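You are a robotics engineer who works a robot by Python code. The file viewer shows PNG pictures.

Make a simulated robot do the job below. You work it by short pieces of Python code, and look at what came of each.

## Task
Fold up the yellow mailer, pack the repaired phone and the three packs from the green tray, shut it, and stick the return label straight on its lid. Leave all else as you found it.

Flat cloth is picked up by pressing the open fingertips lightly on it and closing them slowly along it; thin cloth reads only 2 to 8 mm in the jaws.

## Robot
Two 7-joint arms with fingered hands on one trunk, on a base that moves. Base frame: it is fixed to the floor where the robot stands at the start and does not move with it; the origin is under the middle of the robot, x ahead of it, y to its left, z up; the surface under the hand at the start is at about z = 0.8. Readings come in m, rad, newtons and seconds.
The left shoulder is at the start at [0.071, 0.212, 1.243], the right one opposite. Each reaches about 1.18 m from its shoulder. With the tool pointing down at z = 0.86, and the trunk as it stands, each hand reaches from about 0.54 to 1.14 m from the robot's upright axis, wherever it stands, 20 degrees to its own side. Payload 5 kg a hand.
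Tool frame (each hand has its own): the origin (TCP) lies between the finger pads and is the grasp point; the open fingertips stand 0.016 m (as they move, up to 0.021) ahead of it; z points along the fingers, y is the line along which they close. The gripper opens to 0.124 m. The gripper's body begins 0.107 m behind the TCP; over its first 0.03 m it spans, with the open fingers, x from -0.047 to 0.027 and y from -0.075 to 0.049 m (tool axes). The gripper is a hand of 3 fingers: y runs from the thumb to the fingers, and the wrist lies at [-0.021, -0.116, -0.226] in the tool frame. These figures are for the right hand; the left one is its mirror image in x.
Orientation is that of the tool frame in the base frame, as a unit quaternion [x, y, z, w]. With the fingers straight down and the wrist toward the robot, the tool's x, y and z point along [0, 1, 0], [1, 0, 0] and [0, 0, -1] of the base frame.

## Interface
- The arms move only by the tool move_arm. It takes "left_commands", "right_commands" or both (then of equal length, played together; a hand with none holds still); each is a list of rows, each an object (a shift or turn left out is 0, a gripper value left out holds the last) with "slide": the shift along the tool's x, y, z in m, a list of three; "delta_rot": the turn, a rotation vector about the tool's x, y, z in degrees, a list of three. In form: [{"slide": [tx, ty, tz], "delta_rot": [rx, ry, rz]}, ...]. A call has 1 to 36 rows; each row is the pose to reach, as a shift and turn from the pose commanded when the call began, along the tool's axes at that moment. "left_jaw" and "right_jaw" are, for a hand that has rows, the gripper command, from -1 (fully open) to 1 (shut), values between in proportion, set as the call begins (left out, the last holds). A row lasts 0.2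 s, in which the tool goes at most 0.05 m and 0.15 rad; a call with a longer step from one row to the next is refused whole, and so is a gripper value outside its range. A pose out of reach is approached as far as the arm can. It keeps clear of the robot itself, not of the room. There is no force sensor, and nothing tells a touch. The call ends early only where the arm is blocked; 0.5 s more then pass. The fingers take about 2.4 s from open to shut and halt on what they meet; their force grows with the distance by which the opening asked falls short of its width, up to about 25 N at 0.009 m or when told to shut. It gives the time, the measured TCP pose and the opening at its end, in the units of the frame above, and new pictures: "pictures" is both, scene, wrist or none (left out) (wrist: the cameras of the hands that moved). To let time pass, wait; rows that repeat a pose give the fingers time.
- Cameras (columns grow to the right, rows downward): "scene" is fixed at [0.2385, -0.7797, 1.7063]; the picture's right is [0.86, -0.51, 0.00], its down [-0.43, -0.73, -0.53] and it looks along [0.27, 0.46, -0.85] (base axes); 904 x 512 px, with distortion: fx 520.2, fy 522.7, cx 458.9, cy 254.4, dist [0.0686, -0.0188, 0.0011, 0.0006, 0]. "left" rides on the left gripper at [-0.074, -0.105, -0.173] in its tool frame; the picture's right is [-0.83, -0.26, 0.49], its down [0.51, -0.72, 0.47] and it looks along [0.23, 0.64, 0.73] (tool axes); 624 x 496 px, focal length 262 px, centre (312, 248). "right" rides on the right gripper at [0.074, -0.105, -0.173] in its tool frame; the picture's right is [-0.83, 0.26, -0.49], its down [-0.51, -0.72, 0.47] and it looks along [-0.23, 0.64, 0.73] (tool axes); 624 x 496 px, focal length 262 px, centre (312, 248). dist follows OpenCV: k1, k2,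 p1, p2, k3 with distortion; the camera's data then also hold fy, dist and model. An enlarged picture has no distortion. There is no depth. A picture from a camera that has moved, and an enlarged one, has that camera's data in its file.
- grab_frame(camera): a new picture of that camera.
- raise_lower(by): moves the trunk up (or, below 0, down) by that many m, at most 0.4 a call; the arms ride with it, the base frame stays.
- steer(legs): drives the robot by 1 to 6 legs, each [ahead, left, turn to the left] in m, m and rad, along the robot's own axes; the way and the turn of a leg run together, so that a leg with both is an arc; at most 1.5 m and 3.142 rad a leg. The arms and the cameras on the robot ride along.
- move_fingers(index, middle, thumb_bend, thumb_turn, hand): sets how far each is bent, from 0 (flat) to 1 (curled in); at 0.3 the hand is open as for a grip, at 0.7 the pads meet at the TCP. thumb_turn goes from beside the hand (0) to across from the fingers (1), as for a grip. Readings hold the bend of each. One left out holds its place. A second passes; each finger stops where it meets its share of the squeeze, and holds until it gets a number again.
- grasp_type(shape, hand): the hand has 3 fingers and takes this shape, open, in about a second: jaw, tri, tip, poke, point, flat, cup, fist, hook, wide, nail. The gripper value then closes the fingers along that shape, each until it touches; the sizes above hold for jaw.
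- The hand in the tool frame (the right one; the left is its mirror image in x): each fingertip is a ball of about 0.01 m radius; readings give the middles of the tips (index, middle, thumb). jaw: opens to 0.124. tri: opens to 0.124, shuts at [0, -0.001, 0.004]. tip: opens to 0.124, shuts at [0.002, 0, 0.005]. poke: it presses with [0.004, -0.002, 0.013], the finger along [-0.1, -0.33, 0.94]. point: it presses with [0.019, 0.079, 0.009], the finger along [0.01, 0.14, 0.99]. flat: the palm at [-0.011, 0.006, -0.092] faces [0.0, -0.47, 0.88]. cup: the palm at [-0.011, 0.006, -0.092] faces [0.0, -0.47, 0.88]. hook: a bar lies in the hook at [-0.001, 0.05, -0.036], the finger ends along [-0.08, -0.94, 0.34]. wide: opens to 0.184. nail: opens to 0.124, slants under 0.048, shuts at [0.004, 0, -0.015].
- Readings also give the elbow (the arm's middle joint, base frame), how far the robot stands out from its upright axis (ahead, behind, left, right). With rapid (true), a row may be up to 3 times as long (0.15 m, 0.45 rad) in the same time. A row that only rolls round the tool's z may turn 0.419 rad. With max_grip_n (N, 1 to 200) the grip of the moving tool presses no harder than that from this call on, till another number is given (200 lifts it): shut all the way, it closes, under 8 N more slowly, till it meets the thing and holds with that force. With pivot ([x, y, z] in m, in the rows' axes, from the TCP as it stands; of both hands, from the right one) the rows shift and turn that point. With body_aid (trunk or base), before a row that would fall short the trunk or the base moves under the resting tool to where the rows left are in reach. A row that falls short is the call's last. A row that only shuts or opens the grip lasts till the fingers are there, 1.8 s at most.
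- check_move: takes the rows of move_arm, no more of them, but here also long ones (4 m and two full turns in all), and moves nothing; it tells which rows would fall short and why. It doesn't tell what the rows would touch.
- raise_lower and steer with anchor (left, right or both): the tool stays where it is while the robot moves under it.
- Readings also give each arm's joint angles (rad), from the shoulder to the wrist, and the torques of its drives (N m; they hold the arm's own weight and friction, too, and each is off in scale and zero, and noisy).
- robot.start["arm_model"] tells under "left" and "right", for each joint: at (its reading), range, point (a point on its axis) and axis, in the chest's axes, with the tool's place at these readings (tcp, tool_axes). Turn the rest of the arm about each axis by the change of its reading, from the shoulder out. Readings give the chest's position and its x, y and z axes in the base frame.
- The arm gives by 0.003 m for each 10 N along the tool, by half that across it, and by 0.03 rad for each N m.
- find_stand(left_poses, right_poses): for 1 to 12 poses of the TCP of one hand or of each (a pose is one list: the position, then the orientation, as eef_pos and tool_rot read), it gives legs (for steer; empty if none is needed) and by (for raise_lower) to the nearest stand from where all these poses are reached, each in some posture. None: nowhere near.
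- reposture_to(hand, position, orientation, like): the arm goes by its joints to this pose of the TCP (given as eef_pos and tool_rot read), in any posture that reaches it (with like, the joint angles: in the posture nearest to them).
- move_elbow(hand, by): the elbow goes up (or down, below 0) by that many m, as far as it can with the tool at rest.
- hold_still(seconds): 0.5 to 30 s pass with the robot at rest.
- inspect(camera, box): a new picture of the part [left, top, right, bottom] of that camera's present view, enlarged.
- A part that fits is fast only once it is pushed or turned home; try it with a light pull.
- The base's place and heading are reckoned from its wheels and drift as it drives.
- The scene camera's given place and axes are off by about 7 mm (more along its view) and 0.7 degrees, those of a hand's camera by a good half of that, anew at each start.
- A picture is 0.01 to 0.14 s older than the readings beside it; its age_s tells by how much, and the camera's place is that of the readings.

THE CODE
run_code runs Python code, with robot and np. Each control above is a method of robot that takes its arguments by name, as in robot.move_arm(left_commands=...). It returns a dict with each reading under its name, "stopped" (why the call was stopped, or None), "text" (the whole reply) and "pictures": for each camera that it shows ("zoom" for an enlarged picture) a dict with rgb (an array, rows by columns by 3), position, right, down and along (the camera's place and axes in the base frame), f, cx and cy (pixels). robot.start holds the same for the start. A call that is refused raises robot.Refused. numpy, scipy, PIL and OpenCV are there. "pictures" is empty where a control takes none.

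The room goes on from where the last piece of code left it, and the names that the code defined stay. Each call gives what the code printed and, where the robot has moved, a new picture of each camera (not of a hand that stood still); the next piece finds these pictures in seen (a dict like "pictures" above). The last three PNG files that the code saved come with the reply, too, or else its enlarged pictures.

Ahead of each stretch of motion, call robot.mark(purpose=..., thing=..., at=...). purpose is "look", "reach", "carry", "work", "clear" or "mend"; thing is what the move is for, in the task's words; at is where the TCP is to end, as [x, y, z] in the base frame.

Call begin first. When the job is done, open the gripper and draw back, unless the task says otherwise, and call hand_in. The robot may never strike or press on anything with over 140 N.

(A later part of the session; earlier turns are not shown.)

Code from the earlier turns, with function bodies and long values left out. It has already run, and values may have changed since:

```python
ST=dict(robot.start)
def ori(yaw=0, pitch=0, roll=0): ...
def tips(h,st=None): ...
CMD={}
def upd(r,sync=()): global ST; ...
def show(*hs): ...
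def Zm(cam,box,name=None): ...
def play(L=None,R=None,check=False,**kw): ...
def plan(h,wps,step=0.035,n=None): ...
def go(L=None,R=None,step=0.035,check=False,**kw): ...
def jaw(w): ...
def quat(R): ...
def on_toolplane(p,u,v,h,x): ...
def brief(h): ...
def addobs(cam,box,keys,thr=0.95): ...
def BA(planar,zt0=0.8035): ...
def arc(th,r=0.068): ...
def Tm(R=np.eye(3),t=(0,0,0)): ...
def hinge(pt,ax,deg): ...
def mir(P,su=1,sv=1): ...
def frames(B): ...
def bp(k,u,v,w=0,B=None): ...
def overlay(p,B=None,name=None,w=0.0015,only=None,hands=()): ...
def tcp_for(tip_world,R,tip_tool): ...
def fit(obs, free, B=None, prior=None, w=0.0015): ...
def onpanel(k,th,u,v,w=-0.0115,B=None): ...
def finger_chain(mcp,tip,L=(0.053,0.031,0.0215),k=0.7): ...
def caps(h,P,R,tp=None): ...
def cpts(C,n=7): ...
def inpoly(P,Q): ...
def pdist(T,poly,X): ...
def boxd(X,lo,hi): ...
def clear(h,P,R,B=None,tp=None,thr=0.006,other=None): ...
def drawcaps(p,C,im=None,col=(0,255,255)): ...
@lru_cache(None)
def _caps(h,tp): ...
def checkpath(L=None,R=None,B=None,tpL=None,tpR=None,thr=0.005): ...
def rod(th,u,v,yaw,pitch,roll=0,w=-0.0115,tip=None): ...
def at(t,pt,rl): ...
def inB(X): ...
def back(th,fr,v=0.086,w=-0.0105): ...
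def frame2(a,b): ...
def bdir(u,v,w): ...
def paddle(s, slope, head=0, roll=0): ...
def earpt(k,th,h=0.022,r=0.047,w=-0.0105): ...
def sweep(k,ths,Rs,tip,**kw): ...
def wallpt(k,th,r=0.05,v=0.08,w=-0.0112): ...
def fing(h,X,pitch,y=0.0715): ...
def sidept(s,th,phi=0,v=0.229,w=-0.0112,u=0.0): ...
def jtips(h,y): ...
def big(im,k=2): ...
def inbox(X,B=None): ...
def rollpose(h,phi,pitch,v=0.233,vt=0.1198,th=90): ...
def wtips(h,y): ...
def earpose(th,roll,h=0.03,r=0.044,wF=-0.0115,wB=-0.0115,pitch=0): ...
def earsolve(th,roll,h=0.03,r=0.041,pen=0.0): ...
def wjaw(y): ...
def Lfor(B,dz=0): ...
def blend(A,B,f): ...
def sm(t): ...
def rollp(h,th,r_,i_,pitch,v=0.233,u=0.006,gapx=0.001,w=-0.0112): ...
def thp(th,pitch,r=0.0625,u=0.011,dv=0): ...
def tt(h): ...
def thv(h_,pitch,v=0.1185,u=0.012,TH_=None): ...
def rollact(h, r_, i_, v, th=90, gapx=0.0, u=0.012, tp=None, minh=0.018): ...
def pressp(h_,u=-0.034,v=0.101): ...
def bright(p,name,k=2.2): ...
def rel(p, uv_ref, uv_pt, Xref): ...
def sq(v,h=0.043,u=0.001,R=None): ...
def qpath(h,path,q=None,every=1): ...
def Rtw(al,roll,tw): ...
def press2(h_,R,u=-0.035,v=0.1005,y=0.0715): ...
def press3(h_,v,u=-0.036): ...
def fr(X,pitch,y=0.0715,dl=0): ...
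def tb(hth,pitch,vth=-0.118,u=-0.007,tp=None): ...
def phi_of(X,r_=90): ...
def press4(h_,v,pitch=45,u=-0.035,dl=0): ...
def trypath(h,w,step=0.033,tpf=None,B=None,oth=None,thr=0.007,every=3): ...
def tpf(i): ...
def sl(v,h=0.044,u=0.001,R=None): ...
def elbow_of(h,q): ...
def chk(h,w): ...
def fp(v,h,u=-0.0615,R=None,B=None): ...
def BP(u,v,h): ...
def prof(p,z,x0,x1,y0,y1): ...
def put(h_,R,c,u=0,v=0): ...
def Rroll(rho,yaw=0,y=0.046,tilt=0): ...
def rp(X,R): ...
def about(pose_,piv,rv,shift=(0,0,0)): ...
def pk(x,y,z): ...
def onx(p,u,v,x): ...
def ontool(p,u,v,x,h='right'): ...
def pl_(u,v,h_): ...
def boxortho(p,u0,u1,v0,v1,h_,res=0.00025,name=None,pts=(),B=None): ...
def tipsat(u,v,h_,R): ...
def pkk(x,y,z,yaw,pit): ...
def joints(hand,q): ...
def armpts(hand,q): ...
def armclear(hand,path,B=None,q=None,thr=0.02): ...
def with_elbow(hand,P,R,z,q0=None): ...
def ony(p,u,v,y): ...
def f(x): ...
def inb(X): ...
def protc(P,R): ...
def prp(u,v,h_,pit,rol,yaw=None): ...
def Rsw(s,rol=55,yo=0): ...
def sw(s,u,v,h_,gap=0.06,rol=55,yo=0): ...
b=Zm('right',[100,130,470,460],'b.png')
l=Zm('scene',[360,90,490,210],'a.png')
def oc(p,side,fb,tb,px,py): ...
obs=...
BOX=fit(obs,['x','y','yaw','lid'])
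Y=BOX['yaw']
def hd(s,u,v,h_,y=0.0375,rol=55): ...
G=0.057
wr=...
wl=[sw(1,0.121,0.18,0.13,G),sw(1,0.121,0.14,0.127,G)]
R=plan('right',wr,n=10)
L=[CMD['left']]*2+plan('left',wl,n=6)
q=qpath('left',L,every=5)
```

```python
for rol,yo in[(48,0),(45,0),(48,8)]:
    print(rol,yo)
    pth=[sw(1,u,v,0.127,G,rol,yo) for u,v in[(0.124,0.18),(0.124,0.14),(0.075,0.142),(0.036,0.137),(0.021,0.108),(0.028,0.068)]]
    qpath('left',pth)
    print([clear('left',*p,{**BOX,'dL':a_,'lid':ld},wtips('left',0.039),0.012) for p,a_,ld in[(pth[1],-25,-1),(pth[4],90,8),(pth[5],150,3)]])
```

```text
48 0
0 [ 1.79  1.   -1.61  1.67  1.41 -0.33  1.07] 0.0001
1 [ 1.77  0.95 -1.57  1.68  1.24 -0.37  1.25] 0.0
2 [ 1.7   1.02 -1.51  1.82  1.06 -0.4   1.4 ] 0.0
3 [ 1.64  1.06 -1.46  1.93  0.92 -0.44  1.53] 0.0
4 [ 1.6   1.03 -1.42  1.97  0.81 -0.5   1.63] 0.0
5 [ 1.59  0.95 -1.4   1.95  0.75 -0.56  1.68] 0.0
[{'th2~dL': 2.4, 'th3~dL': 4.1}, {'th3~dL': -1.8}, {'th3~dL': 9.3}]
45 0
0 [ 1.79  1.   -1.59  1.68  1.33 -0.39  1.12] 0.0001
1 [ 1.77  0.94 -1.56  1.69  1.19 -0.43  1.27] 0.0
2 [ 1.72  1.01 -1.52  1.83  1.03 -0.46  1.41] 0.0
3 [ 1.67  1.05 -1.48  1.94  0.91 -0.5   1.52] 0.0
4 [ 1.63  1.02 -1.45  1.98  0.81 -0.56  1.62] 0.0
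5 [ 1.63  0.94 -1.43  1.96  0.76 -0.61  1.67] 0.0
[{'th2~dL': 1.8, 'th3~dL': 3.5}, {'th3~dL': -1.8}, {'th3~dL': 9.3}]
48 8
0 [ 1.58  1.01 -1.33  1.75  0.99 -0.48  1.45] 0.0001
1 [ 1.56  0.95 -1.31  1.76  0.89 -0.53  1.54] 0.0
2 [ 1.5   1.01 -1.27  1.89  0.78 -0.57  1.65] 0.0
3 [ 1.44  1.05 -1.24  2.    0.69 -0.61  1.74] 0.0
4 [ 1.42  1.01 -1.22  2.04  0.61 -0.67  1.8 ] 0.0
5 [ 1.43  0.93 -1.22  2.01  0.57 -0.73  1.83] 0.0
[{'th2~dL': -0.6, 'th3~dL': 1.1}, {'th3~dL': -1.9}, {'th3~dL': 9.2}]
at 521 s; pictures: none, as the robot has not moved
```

```python
wl=[sw(1,0.124,0.18,0.13,G,48),sw(1,0.124,0.14,0.127,G,48)]
R=plan('right',wr,n=10)+[hd(-1,-0.01,0.105,0.078),hd(-1,-0.01,0.105,0.0745)];L=[CMD['left']]*3+plan('left',wl,n=7)
robot.mark(purpose='reach',thing='yellow mailer, left lid flap',at=[float(x) for x in L[-1][0]])
r=play(L,R,left_jaw=wjaw(0.039),right_jaw=wjaw(0.0375),max_grip_n=25)
show('left','right');print(ST['right_shape'],[inb(t).round(4) for t in tips('right')],[inb(t).round(4) for t in tips('left')])
b=Zm('right',[100,130,470,460],'b.png')
l=Zm('left',[230,230,490,450],'a.png')
```

```text
left pos [0.6947 0.1364 0.9322] err mm [ 0.4 -2.4  0.5] rot err [ 0.1  0.1 -0. ] gap 0.0573 bend [0.51, 0.52, 0.51, 1.0]
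   tips [[0.7338, 0.1304, 0.9348], [0.7318, 0.1457, 0.9179], [0.6565, 0.1303, 0.9306]] 
   tool tips [[-0.0083, 0.0384, 0.0052], [0.0146, 0.0378, 0.005], [-0.0006, -0.0386, 0.0031]] 
   q [1.902, 0.937, -1.749, 1.679, 1.225, -0.295, 1.333] tq [40.89, -1.27, 19.66, 3.31, 0.76, 2.14, -0.26] elbow [0.2325, 0.5735, 1.1928]
right pos [ 0.507  -0.1226  0.8947] err mm [ 1.1 -0.8  2.6] rot err [ 0.4 -0.5  0.1] gap 0.0542 bend [0.53, 0.53, 0.53, 1.0]
   tips [[0.5419, -0.1102, 0.8995], [0.5437, -0.1242, 0.8823], [0.469, -0.1223, 0.8921]] 
   tool tips [[0.0089, 0.0359, 0.005], [-0.0132, 0.0363, 0.0032], [0.0002, -0.0378, 0.0043]] 
   q [0.812, 0.949, -0.578, 2.018, 1.321, -0.614, 0.785] tq [20.45, 22.12, 14.27, 8.91, -0.4, 0.24, -0.08] elbow [0.0502, -0.5897, 0.9739]
wide [array([-0.0107, -0.0918,  0.0975]), array([-0.0101, -0.1059,  0.0803]), array([-0.0843, -0.0975,  0.0901])] [array([0.2016, 0.1311, 0.1328]), array([0.2009, 0.1466, 0.1159]), array([0.1246, 0.1378, 0.1286])]
at 524 s; pictures: scene, right, left, b.png, a.png
```

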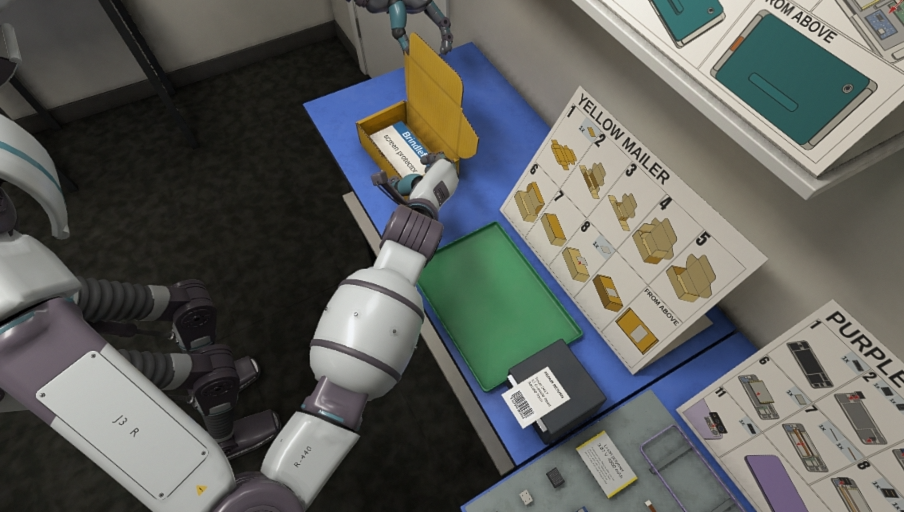

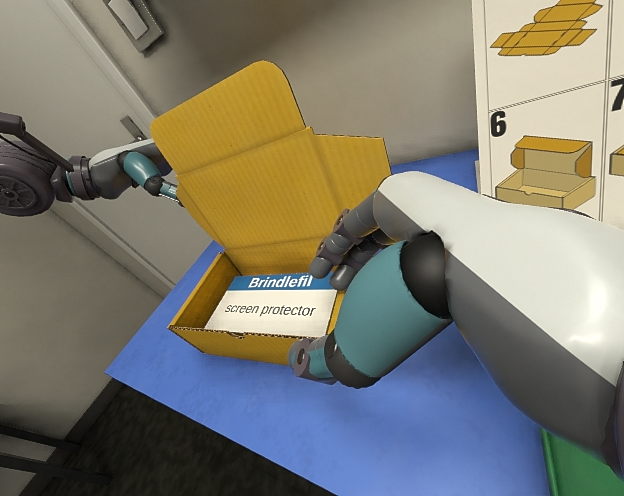

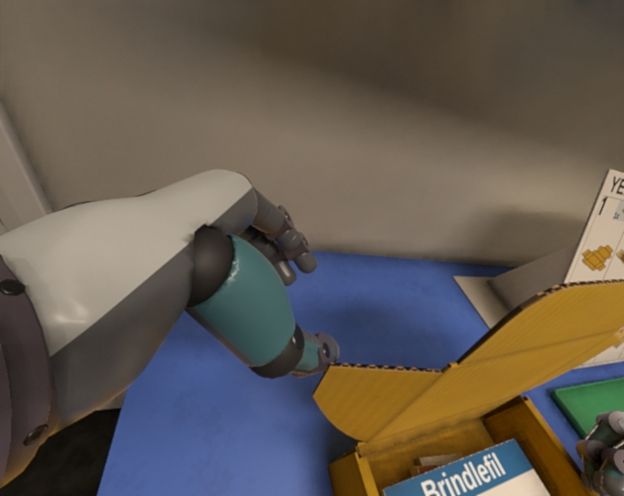

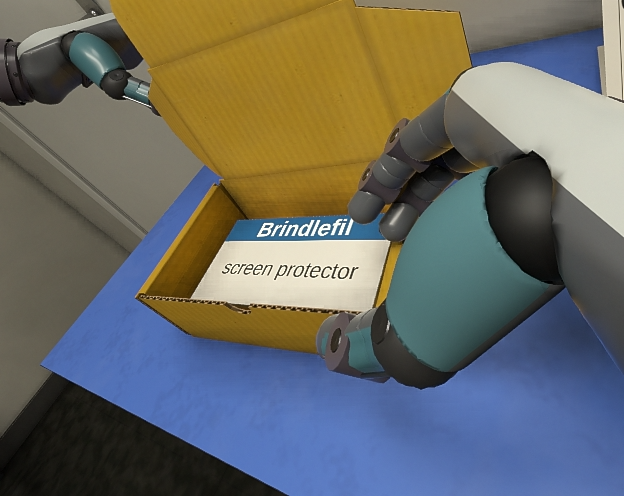

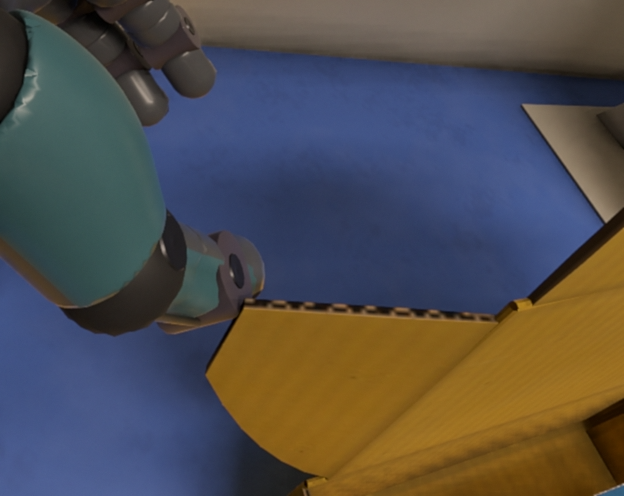

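```python
R=[hd(-1,-0.01,0.105,0.072),hd(-1,-0.01,0.105,0.0705)]
L=[sw(1,u,v,0.127,G,48) for u,v in[(0.12,0.141),(0.11,0.142),(0.097,0.143),(0.083,0.1435),(0.069,0.1435),(0.057,0.143),(0.047,0.141),(0.040,0.139)]]
robot.mark(purpose='work',thing='yellow mailer, left lid flap',at=[float(x) for x in L[-1][0]])
r=play(L,R)
show('left','right');print([inb(t).round(4) for t in tips('right')],[inb(t).round(4) for t in tips('left')])
b=Zm('right',[100,40,420,380],'b.png')
l=Zm('left',[230,230,490,450],'a.png')
s1=Zm('scene',[340,0,500,210],'c.png')
```

```text
left pos [0.6105 0.1318 0.9322] err mm [-0.2  1.3  0.5] rot err [ 0.1 -0.1 -0.1] gap 0.0569 bend [0.51, 0.52, 0.53, 1.0]
   tips [[0.6496, 0.1257, 0.935], [0.6477, 0.1411, 0.9181], [0.5723, 0.1256, 0.9294]] 
   tool tips [[-0.0083, 0.0384, 0.0052], [0.0146, 0.0378, 0.005], [0.0001, -0.0386, 0.004]] 
   q [1.759, 1.059, -1.611, 1.913, 0.899, -0.389, 1.593] tq [37.86, -1.59, 18.47, 3.4, 0.66, 2.29, -0.24] elbow [0.1843, 0.6092, 1.17]
right pos [ 0.5066 -0.1229  0.8949] err mm [ 0.7 -1.1  6.8] rot err [ 0.5 -1.4  0.1] gap 0.0536 bend [0.53, 0.53, 0.53, 1.0]
   tips [[0.5414, -0.1106, 0.9003], [0.5442, -0.125, 0.8792], [0.4687, -0.1226, 0.8916]] 
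   tool tips [[0.0089, 0.0359, 0.005], [-0.0168, 0.0368, 0.005], [0.0002, -0.0378, 0.0043]] 
   q [0.799, 0.948, -0.579, 2.011, 1.33, -0.595, 0.759] tq [15.03, 22.33, 7.99, 2.92, -1.14, -1.78, -0.12] elbow [0.0488, -0.5874, 0.9755]
[array([-0.0112, -0.0921,  0.0983]), array([-0.0097, -0.1067,  0.0772]), array([-0.0847, -0.0977,  0.0896])] [array([0.1173, 0.1338, 0.133 ]), array([0.1167, 0.1493, 0.1161]), array([0.0403, 0.1405, 0.1274])]
at 526 s; pictures: scene, left, b.png, a.png, c.png
```

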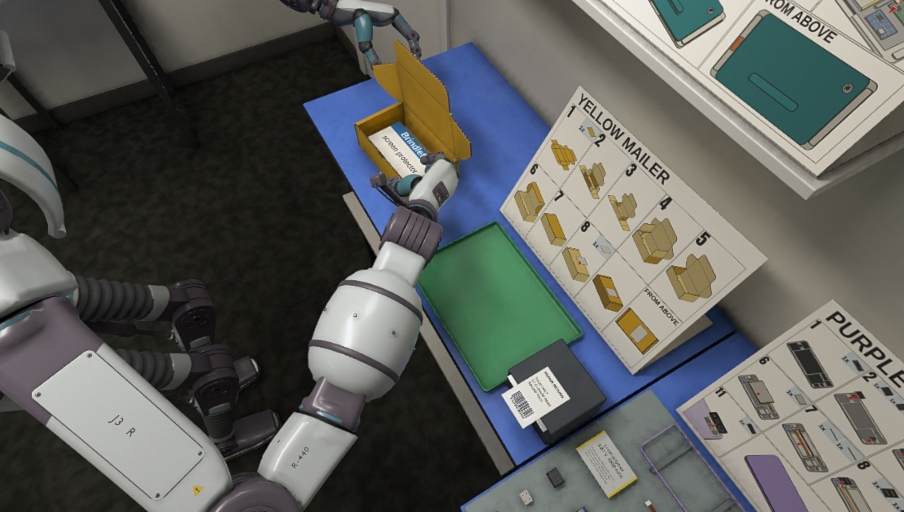

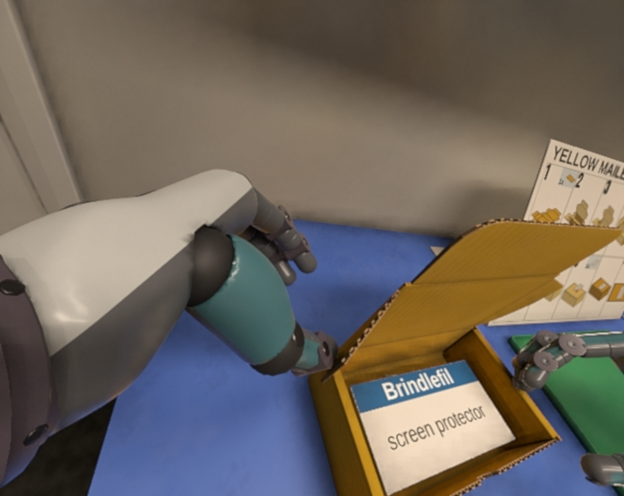

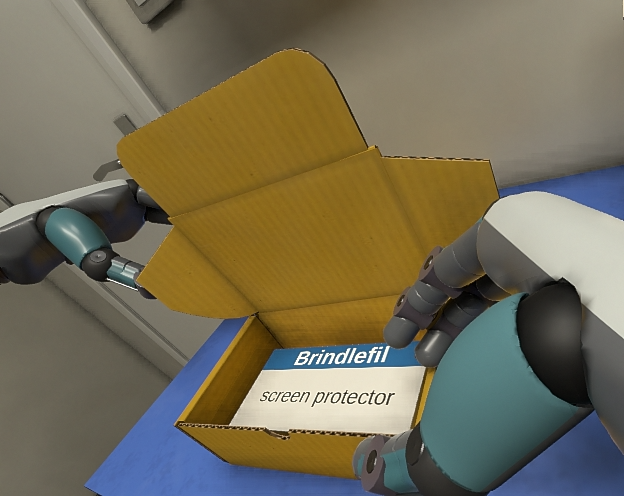

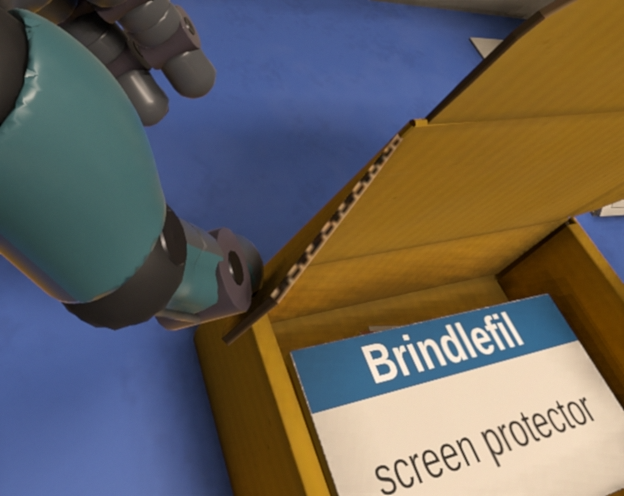

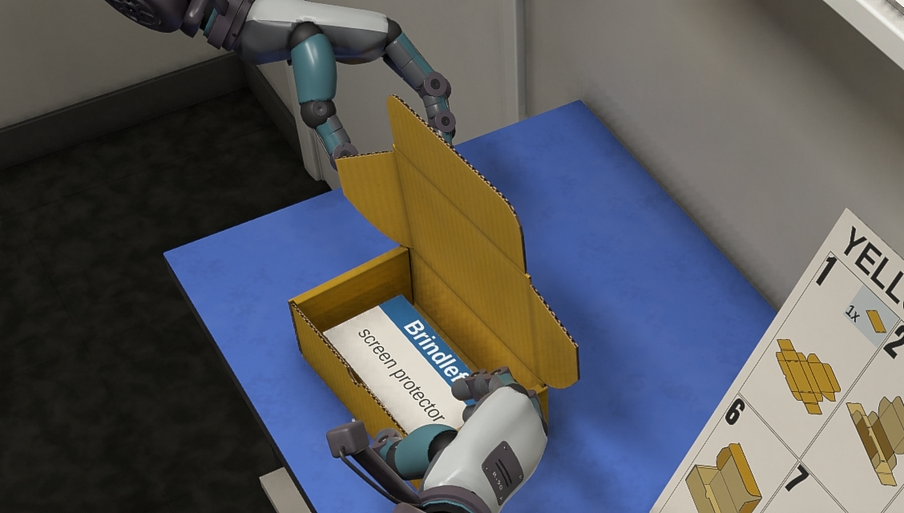

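```python
obs=[oc(s1,'L','f','t',289,302),oc(s1,'L','f','b',303,355),(s1,'dL',0.2215,0.156,337,160,0),(s1,'dL',0.181,0.156,347,194,0),(s1,'lid',0.2485,0.0975,394,146,0),(s1,'lid',0.2485,-0.0975,528,274,0),(s1,'dR',0.2215,-0.156,577,346,0),
(b,'dL',0.2215,0.156,138,281,0),(b,'lid',0.2485,0.0975,170,218,0),(b,'lid',0.2485,-0.0975,376,147,0),(b,'dR',0.2215,-0.156,490,160,0),oc(b,'L','f','t',174,425),(l,'dL',0.2215,0.156,276,299,0),(l,'dL',0.181,0.156,226,341,0),(l,'lid',0.2485,0.0975,413,121,0)]
Bn=fit(obs,['x','y','yaw','lid','dL'],{**BOX,'B':89,'dL':40,'lid':10})
def inpanel(k,X,B): T=frames(B)[k];return (np.asarray(X)-T[:3,3])@T[:3,:3]
print(inpanel('dL',tips('left')[2],Bn).round(4))
overlay(s1,Bn,'a.png',only=['lid','tuck','dL','dR','B','F','oL']);overlay(l,Bn,'b.png',only=['lid','tuck','dL','dR','B','F','oL'])
```

```text
{'x': 0.5423, 'y': -0.0188, 'yaw': 5.7663, 'lid': 5.1874, 'dL': 35.8977} res mm [2.5 1.5 1.5 2.2 1.2 3.5 0.3 1.  1.5 0.7 1.2 1.6 0.4 0.6 0.8]
[ 0.1901  0.1406 -0.014 ]
at 526 s; pictures: a.png, b.png
```

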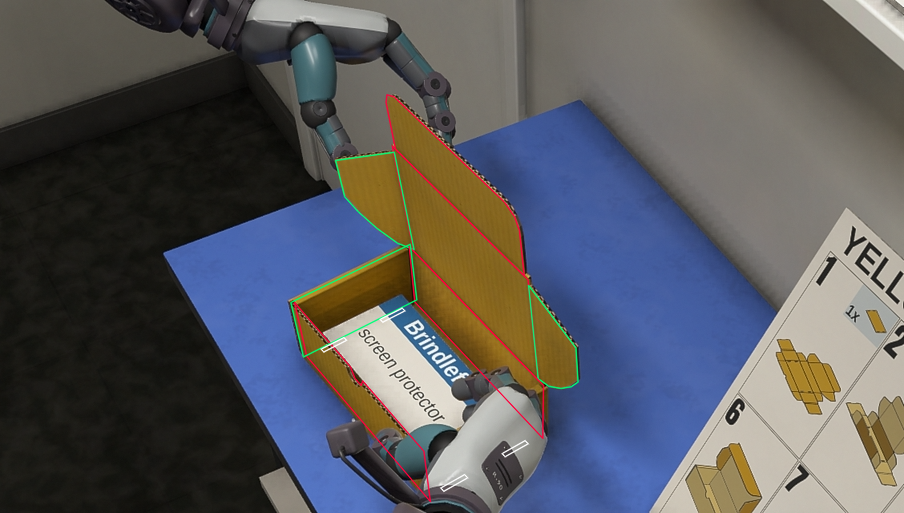

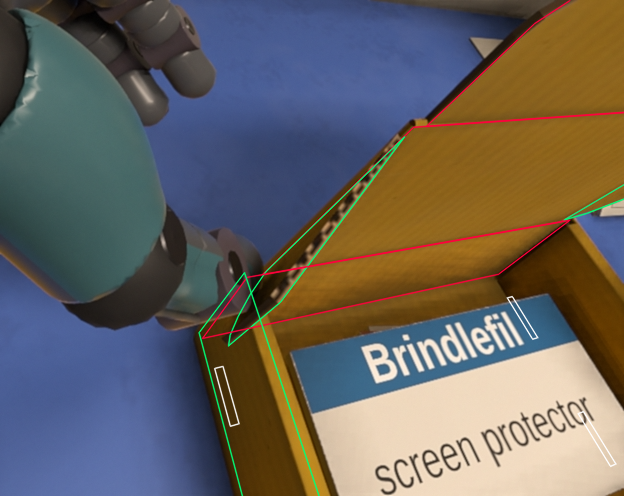

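```python
BOX={**Bn};Y=BOX['yaw']
def arc(a_,uc,r_=0.044,n_=0.0135):
    a_=np.radians(a_);return uc-r_*np.sin(a_)+n_*np.cos(a_),0.0975+r_*np.cos(a_)+n_*np.sin(a_)
pts=[arc(a_,uc) for a_,uc in[(46,0.058),(58,0.058),(72,0.059),(86,0.061),(100,0.064),(113,0.067),(125,0.070),(134,0.072),(139,0.073)]]
print(np.round(pts,4).tolist())
L=[sw(1,u,v,0.127,G,48,-0.7) for u,v in pts]
robot.mark(purpose='work',thing='yellow mailer, left lid flap',at=[float(x) for x in L[-1][0]])
r=play(L,None)
show('left');print([inb(t).round(4) for t in tips('left')])
b=Zm('right',[100,40,420,380],'b.png')
l=Zm('left',[180,200,440,450],'a.png')
s1=Zm('scene',[340,0,500,210],'c.png')
```

```text
[[0.0357, 0.1378], [0.0278, 0.1323], [0.0213, 0.1239], [0.018, 0.114], [0.0183, 0.1032], [0.0212, 0.0927], [0.0262, 0.0833], [0.031, 0.0766], [0.0339, 0.0731]]
left pos [0.6065 0.063  0.9316] err mm [-0.8 -0.8 -0.1] rot err [ 0.1  0.  -0.2] gap 0.0586 bend [0.51, 0.52, 0.52, 1.0]
   tips [[0.6456, 0.0569, 0.9343], [0.6436, 0.0723, 0.9174], [0.5667, 0.0564, 0.9293]] 
   tool tips [[-0.0083, 0.0384, 0.0052], [0.0146, 0.0378, 0.005], [-0.0004, -0.0402, 0.0039]] 
   q [1.695, 0.96, -1.531, 1.943, 0.737, -0.503, 1.747] tq [38.25, -0.87, 18.7, 4.05, -0.09, 1.79, -0.08] elbow [0.2106, 0.5809, 1.1437]
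[array([0.1104, 0.0649, 0.1323]), array([0.11  , 0.0804, 0.1154]), array([0.0319, 0.0724, 0.1273])]
at 528 s; pictures: scene, left, b.png, a.png, c.png
```

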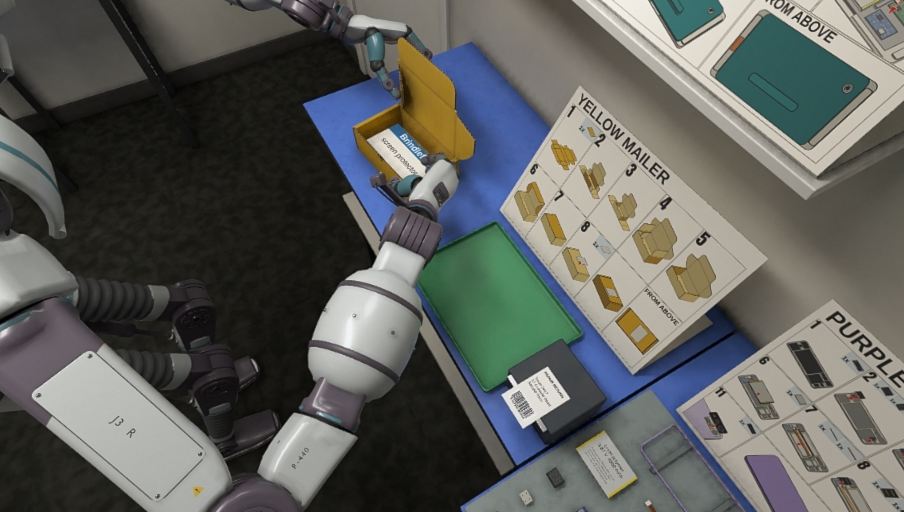

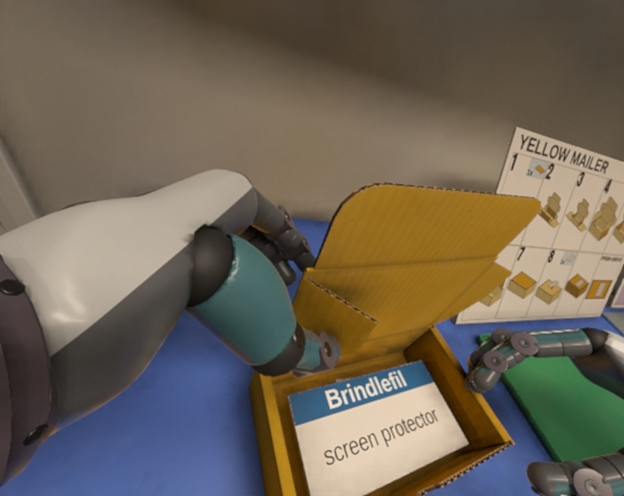

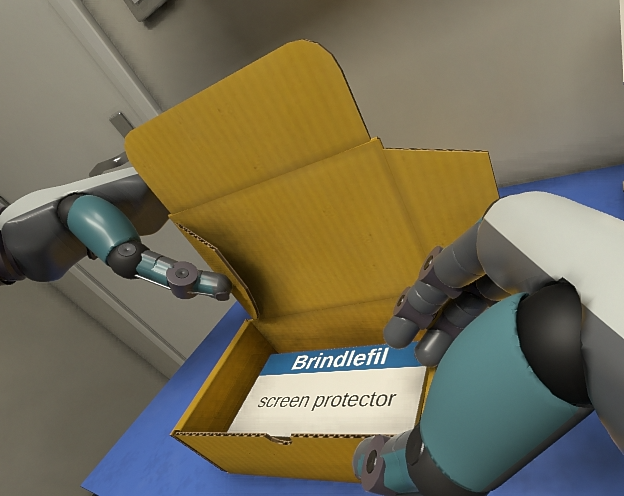

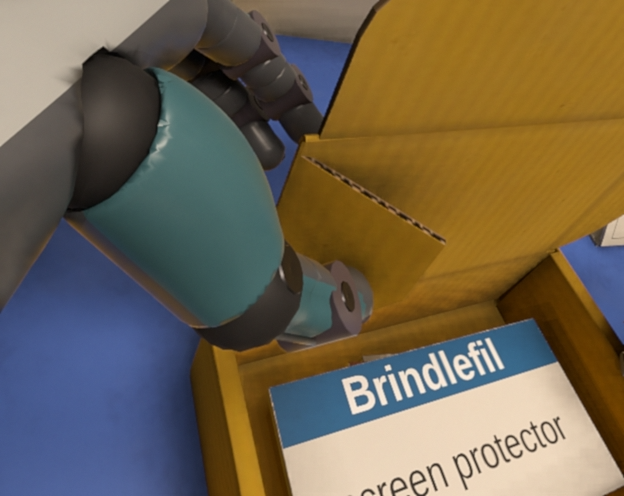

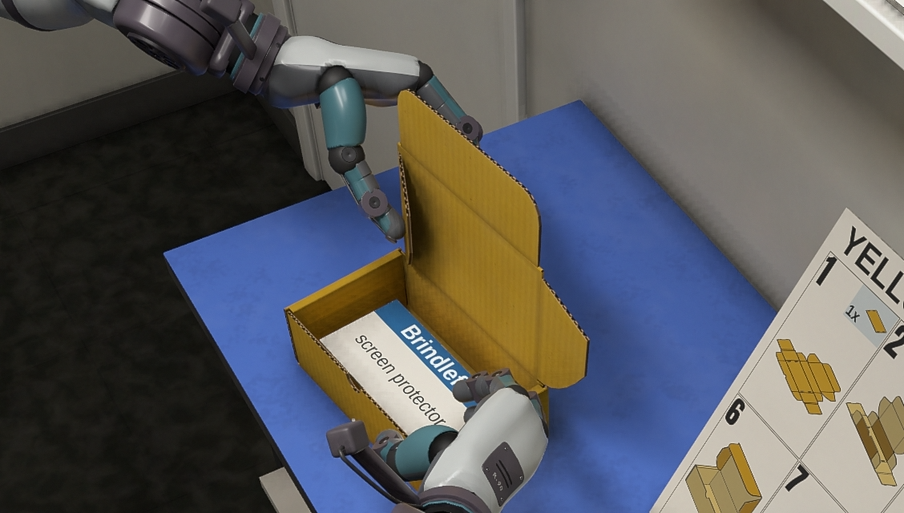

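```python
obs=[oc(s1,'L','f','t',285,309),oc(s1,'L','f','b',298,362),(s1,'lid',0.2485,0.0975,399,144,0),(s1,'lid',0.2485,-0.0975,541,268,0),(s1,'dR',0.2215,-0.156,587,338,0),(s1,'dR',0.181,-0.156,585,373,0),oc(s1,'L','b','t',397,248),
(b,'lid',0.2485,0.0975,169,215,0),(b,'lid',0.2485,-0.0975,379,139,0),(b,'dR',0.2215,-0.156,488,152,0),oc(b,'L','f','t',170,433),(l,'dL',0.2215,0.156,444,241,0),(l,'lid',0.2485,0.0975,305,138,0),(l,'B',0.1295,-0.105,556,250,0)]
Bn=fit(obs,['x','y','yaw','lid','dL','B'],{**BOX,'B':87,'dL':130,'lid':0})
print(inpanel('dL',tips('left')[2],Bn).round(4))
overlay(s1,Bn,'a.png',only=['lid','tuck','dL','dR','B','F','oL']);overlay(l,Bn,'b.png',only=['lid','tuck','dL','dR','B','F','oL'])
```

```text
{'x': 0.5386, 'y': -0.022, 'yaw': 8.3378, 'lid': -4.5414, 'dL': 153.4634, 'B': 91.3453} res mm [2.4 1.9 1.8 2.6 2.  3.  3.6 1.1 2.7 3.2 1.7 0.6 1.7 2.2]
[ 0.1876  0.1297 -0.0107]
at 528 s; pictures: a.png, b.png
```

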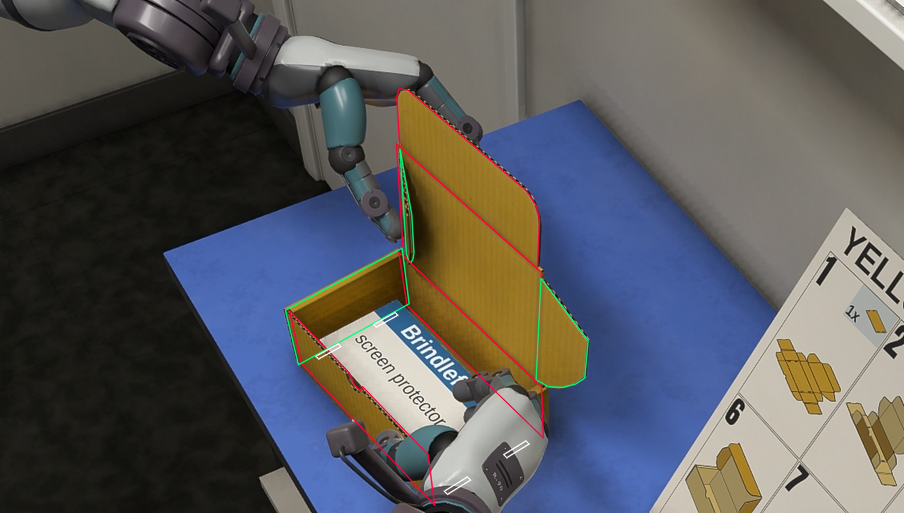

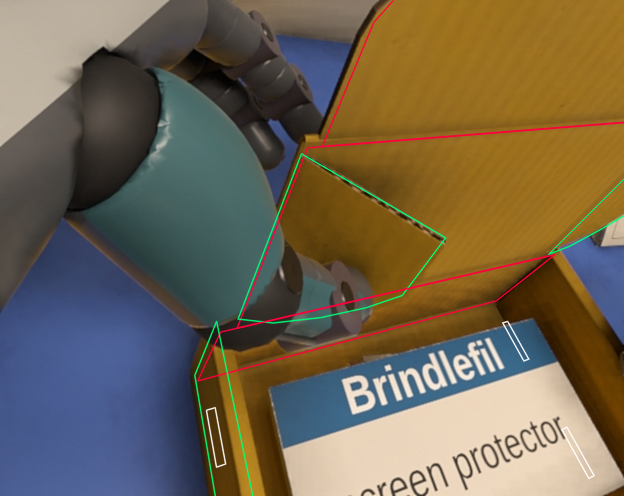

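```python
BOX={**Bn,'B':90,'lid':-3};Y=BOX['yaw']
print([inb(t).round(4) for t in tips('left')])
L=[sw(1,u,v,0.127,G,48,-3) for u,v in[(0.032,0.08),(0.023,0.09),(0.018,0.103),(0.017,0.118),(0.017,0.134),(0.012,0.146)]]
robot.mark(purpose='clear',thing='yellow mailer, left lid flap',at=[float(x) for x in L[-1][0]])
r=play(L,None)
show('left');print([inb(t).round(4) for t in tips('left')])
b=Zm('right',[100,40,420,380],'b.png')
l=Zm('left',[260,230,560,490],'a.png')
s1=Zm('scene',[340,0,500,210],'c.png')
```

```text
[array([0.1173, 0.0625, 0.1323]), array([0.1176, 0.078 , 0.1154]), array([0.0392, 0.0735, 0.1273])]
left pos [0.567  0.1303 0.9309] err mm [-0.8 -0.5 -0.8] rot err [-0.1 -0.1  0. ] gap 0.0579 bend [0.51, 0.52, 0.5, 1.0]
   tips [[0.6061, 0.1245, 0.9337], [0.6041, 0.1398, 0.9168], [0.5277, 0.1239, 0.9286]] 
   tool tips [[-0.0083, 0.0384, 0.0052], [0.0146, 0.0378, 0.005], [-0.0001, -0.0397, 0.0035]] 
   q [1.693, 1.121, -1.559, 2.028, 0.771, -0.433, 1.698] tq [33.32, 2.07, 17.38, 5.19, 0.28, 1.8, -0.35] elbow [0.1528, 0.6265, 1.1638]
[array([0.0881, 0.1352, 0.1317]), array([0.0883, 0.1506, 0.1148]), array([0.0104, 0.1459, 0.1266])]
at 531 s; pictures: scene, left, b.png, a.png, c.png
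```

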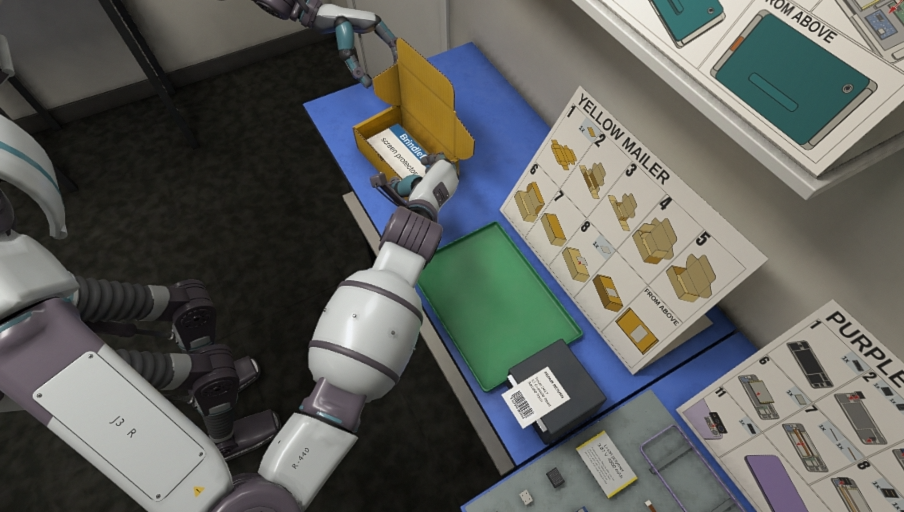

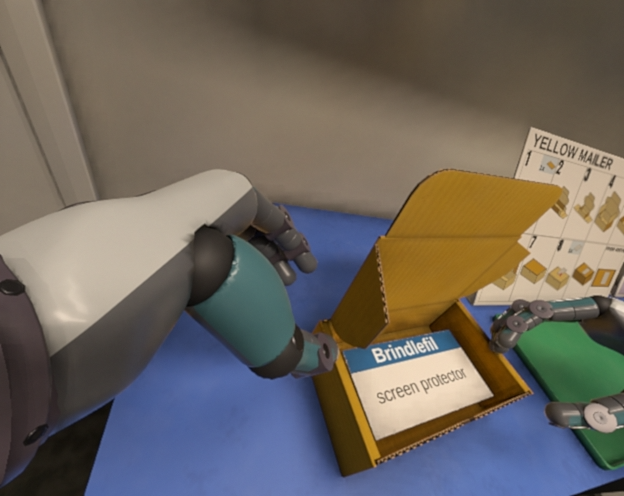

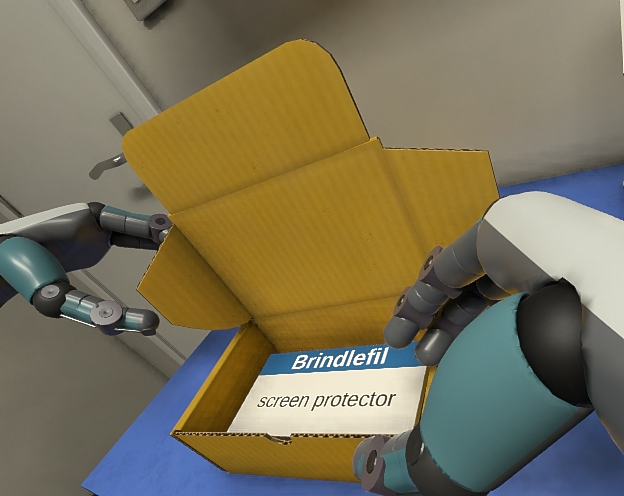

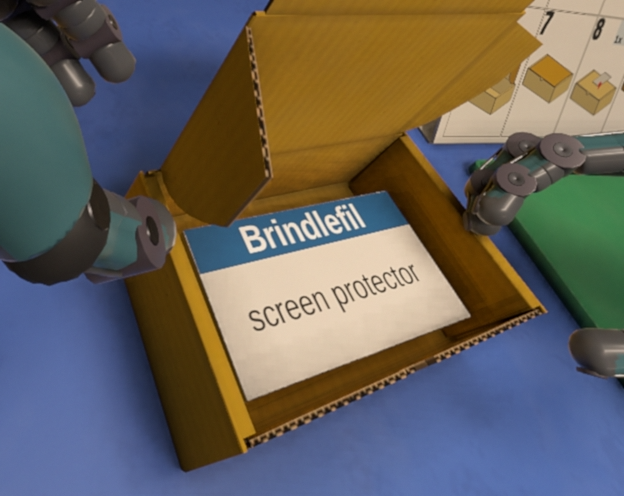

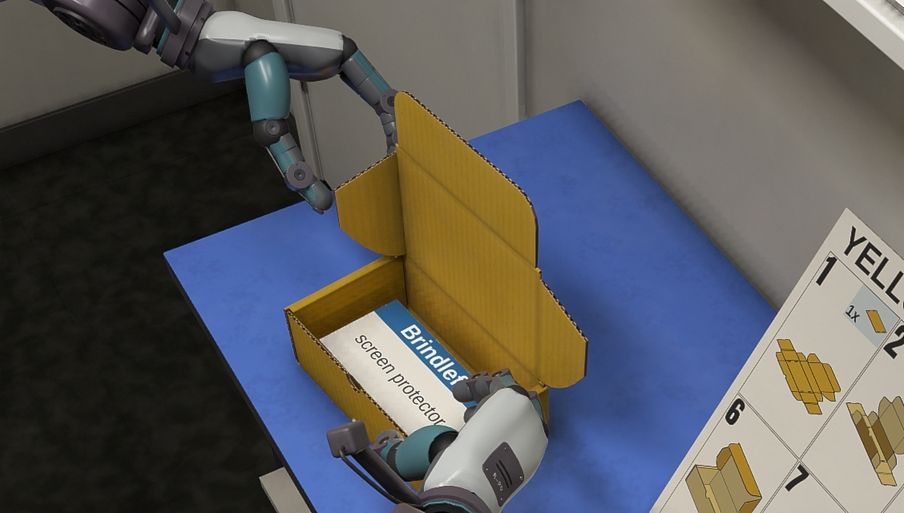

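```python
obs=[oc(s1,'L','f','t',285,309),oc(s1,'L','f','b',298,362),(s1,'lid',0.2485,0.0975,396,145,0),(s1,'lid',0.2485,-0.0975,539,269,0),(s1,'dR',0.2215,-0.156,585,339,0),(s1,'dL',0.2215,0.156,335,191,0),(s1,'dL',0.181,0.156,341,228,0),
(b,'lid',0.2485,0.0975,168,216,0),(b,'lid',0.2485,-0.0975,378,139,0),(b,'dR',0.2215,-0.156,487,152,0),oc(b,'L','f','t',170,433),(b,'dL',0.2215,0.156,137,289,0),(b,'dL',0.181,0.156,171,324,0),
(l,'dL',0.2215,0.156,269,178,0),(l,'dL',0.181,0.156,229,226,0),(l,'lid',0.2485,0.0975,256,12,0),oc(l,'L','f','b',184,471),oc(l,'L','f','t',243,453),oc(l,'R','f','t',547,312),oc(l,'L','b','t',140,172)]
Bn=fit(obs,['x','y','yaw','lid','dL','B'],{**BOX,'dL':80})
overlay(s1,Bn,'a.png',only=['lid','tuck','dL','dR','B','F','oL']);overlay(l,Bn,'b.png',only=['lid','tuck','dL','dR','B','F','oL'])
boxortho(l,-0.07,0.07,-0.11,0.11,0.042,res=0.0003,name='c.png',B=Bn);
```

```text
{'x': 0.5386, 'y': -0.0218, 'yaw': 8.0486, 'lid': -1.0019, 'dL': 78.7874, 'B': 89.9548} res mm [2.7 1.4 1.3 3.  2.  0.8 1.1 1.4 2.1 2.7 2.1 1.3 2.4 1.6 1.3 0.8 1.6 1.9 1.3 2.2]
at 531 s; pictures: a.png, b.png, c.png
```

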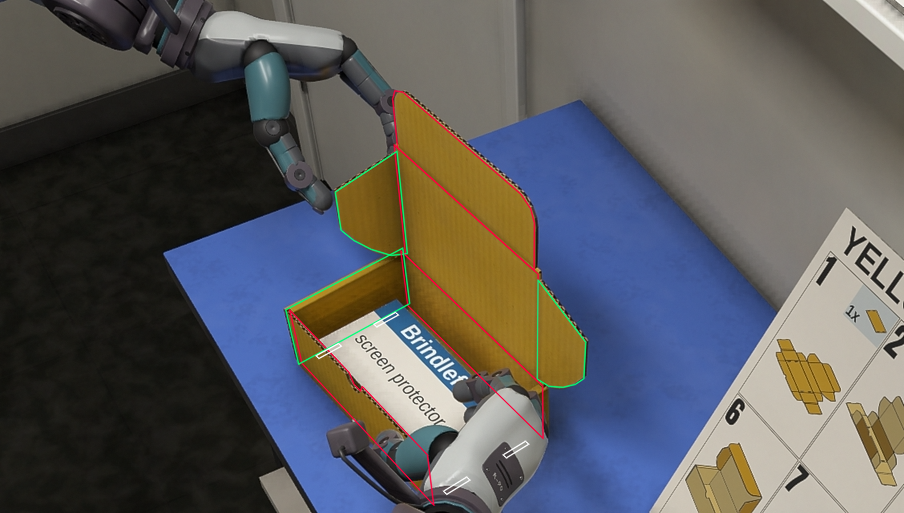

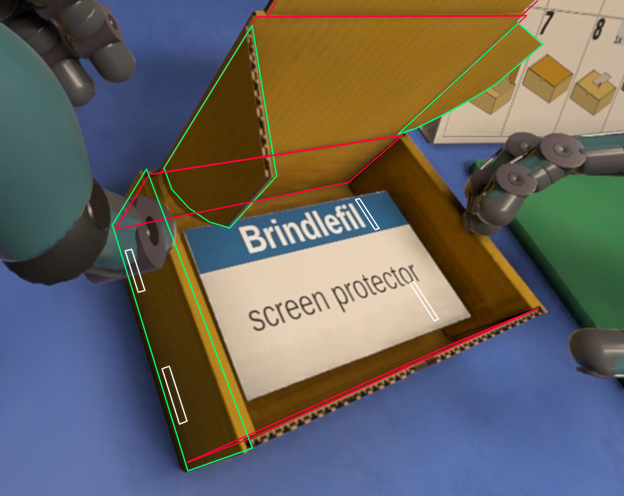

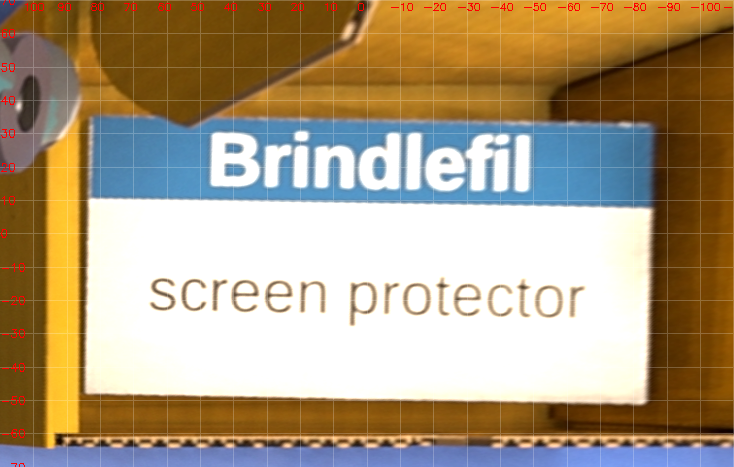

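```python
BOX={**Bn};Y=BOX['yaw']
L=[sw(1,u,v,0.128,G,48,yo) for u,v,yo in[(0.015,0.13,-2),(0.017,0.112,-1),(0.018,0.096,0),(0.020,0.082,0),(0.0225,0.071,0)]]
robot.mark(purpose='work',thing='yellow mailer, left lid flap',at=[float(x) for x in L[-1][0]])
r=play(L,None)
L=[sw(1,u,v,0.128,G,48,0) for u,v in[(0.0225,0.068),(0.0225,0.065),(0.0225,0.063),(0.0225,0.062),(0.0225,0.062),(0.0225,0.062)]]
r=play(L,None,left_jaw=1,max_grip_n=14)
show('left');print([inb(t).round(4) for t in tips('left')])
l=Zm('left',[200,180,440,420],'a.png')
s1=Zm('scene',[340,0,500,210],'c.png')
```

```text
left pos [0.5906 0.0513 0.9329] err mm [0.2 0.2 0.2] rot err [ 0.  -0.2 -0.1] gap 0.0342 bend [0.66, 0.64, 0.55, 1.0]
   tips [[0.6077, 0.0444, 0.9362], [0.6088, 0.0607, 0.9183], [0.5513, 0.0426, 0.9305]] 
   tool tips [[-0.0086, 0.016, 0.0047], [0.0154, 0.0193, 0.0048], [-0.0004, -0.0401, 0.0039]] 
   q [1.634, 0.953, -1.466, 2.009, 0.602, -0.606, 1.878] tq [39.19, 1.51, 18.68, 5.19, -0.16, 1.56, -0.48] elbow [0.2108, 0.5803, 1.1249]
[array([0.0777, 0.0558, 0.1342]), array([0.0811, 0.0718, 0.1163]), array([0.0216, 0.062 , 0.1285])]
at 534 s; pictures: scene, left, a.png, c.png
```

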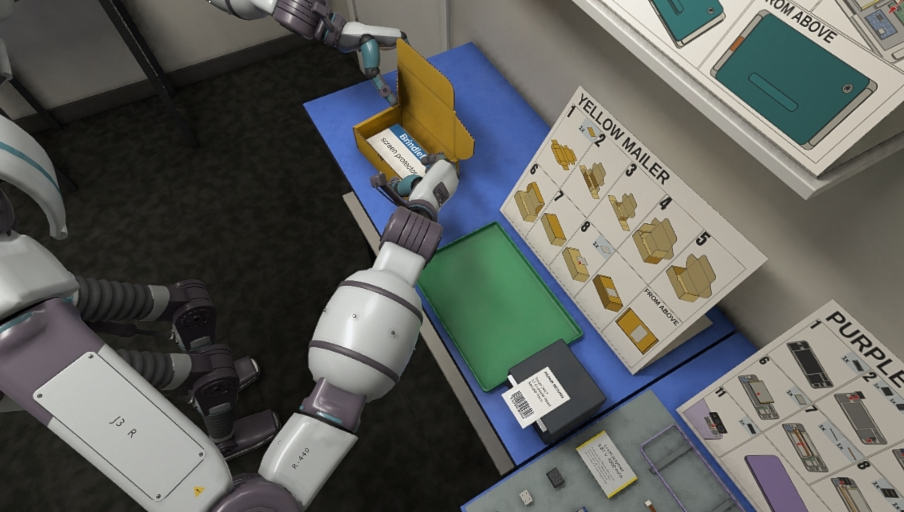

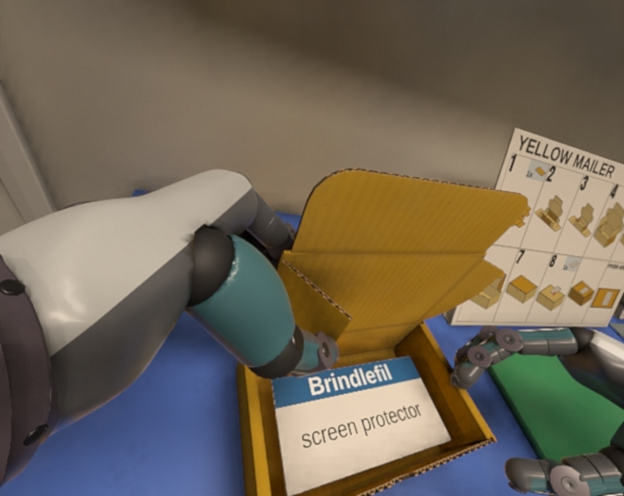

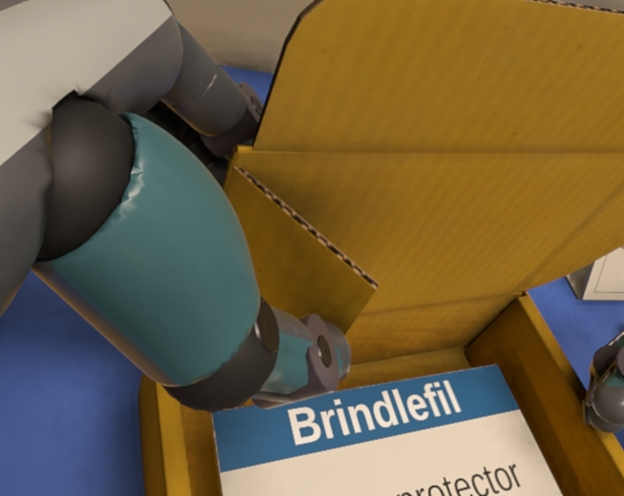

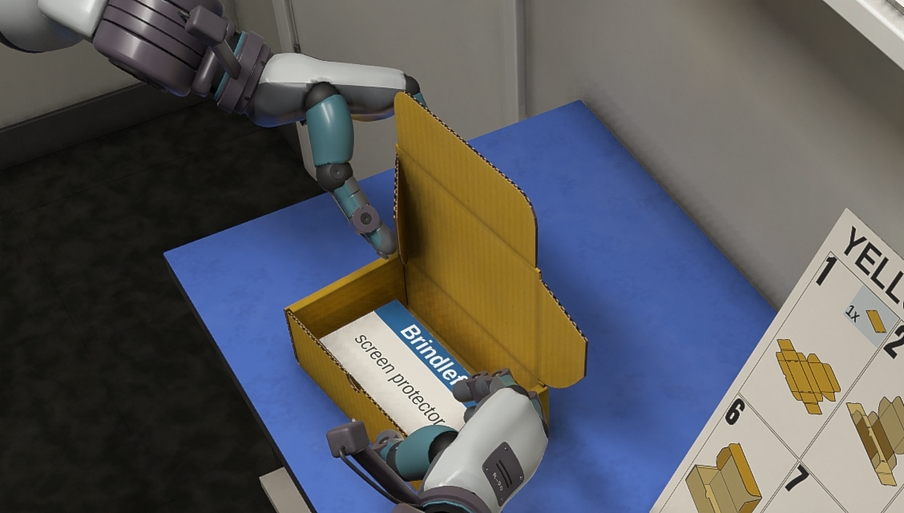

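```python
L=[sw(1,u,v,0.128,G,48,0) for u,v in[(0.024,0.062),(0.026,0.0615),(0.0275,0.061),(0.0285,0.0605),(0.029,0.060),(0.029,0.060)]]
r=play(L,None)
show('left');print([inb(t).round(4) for t in tips('left')])
l=Zm('left',[200,180,440,420],'a.png')
s1=Zm('scene',[340,0,500,210],'c.png')
```

```text
left pos [0.5971 0.0493 0.9316] err mm [-0.  -0.8 -1.1] rot err [ 0.  -0.1  0.1] gap 0.0065 bend [0.71, 0.72, 0.61, 1.0]
   tips [[0.5994, 0.0415, 0.9352], [0.5983, 0.0575, 0.9179], [0.5749, 0.044, 0.9297]] 
   tool tips [[-0.0081, 0.0012, 0.0036], [0.0155, 0.0023, 0.0032], [0.0, -0.0227, 0.0028]] 
   q [1.635, 0.942, -1.466, 1.993, 0.609, -0.602, 1.871] tq [37.62, 0.54, 17.6, 7.68, 0.13, 1.56, -0.21] elbow [0.2123, 0.5753, 1.1236]
[array([0.0691, 0.0541, 0.1332]), array([0.0702, 0.0702, 0.1159]), array([0.0452, 0.0601, 0.1277])]
at 536 s; pictures: scene, left, a.png, c.png
```

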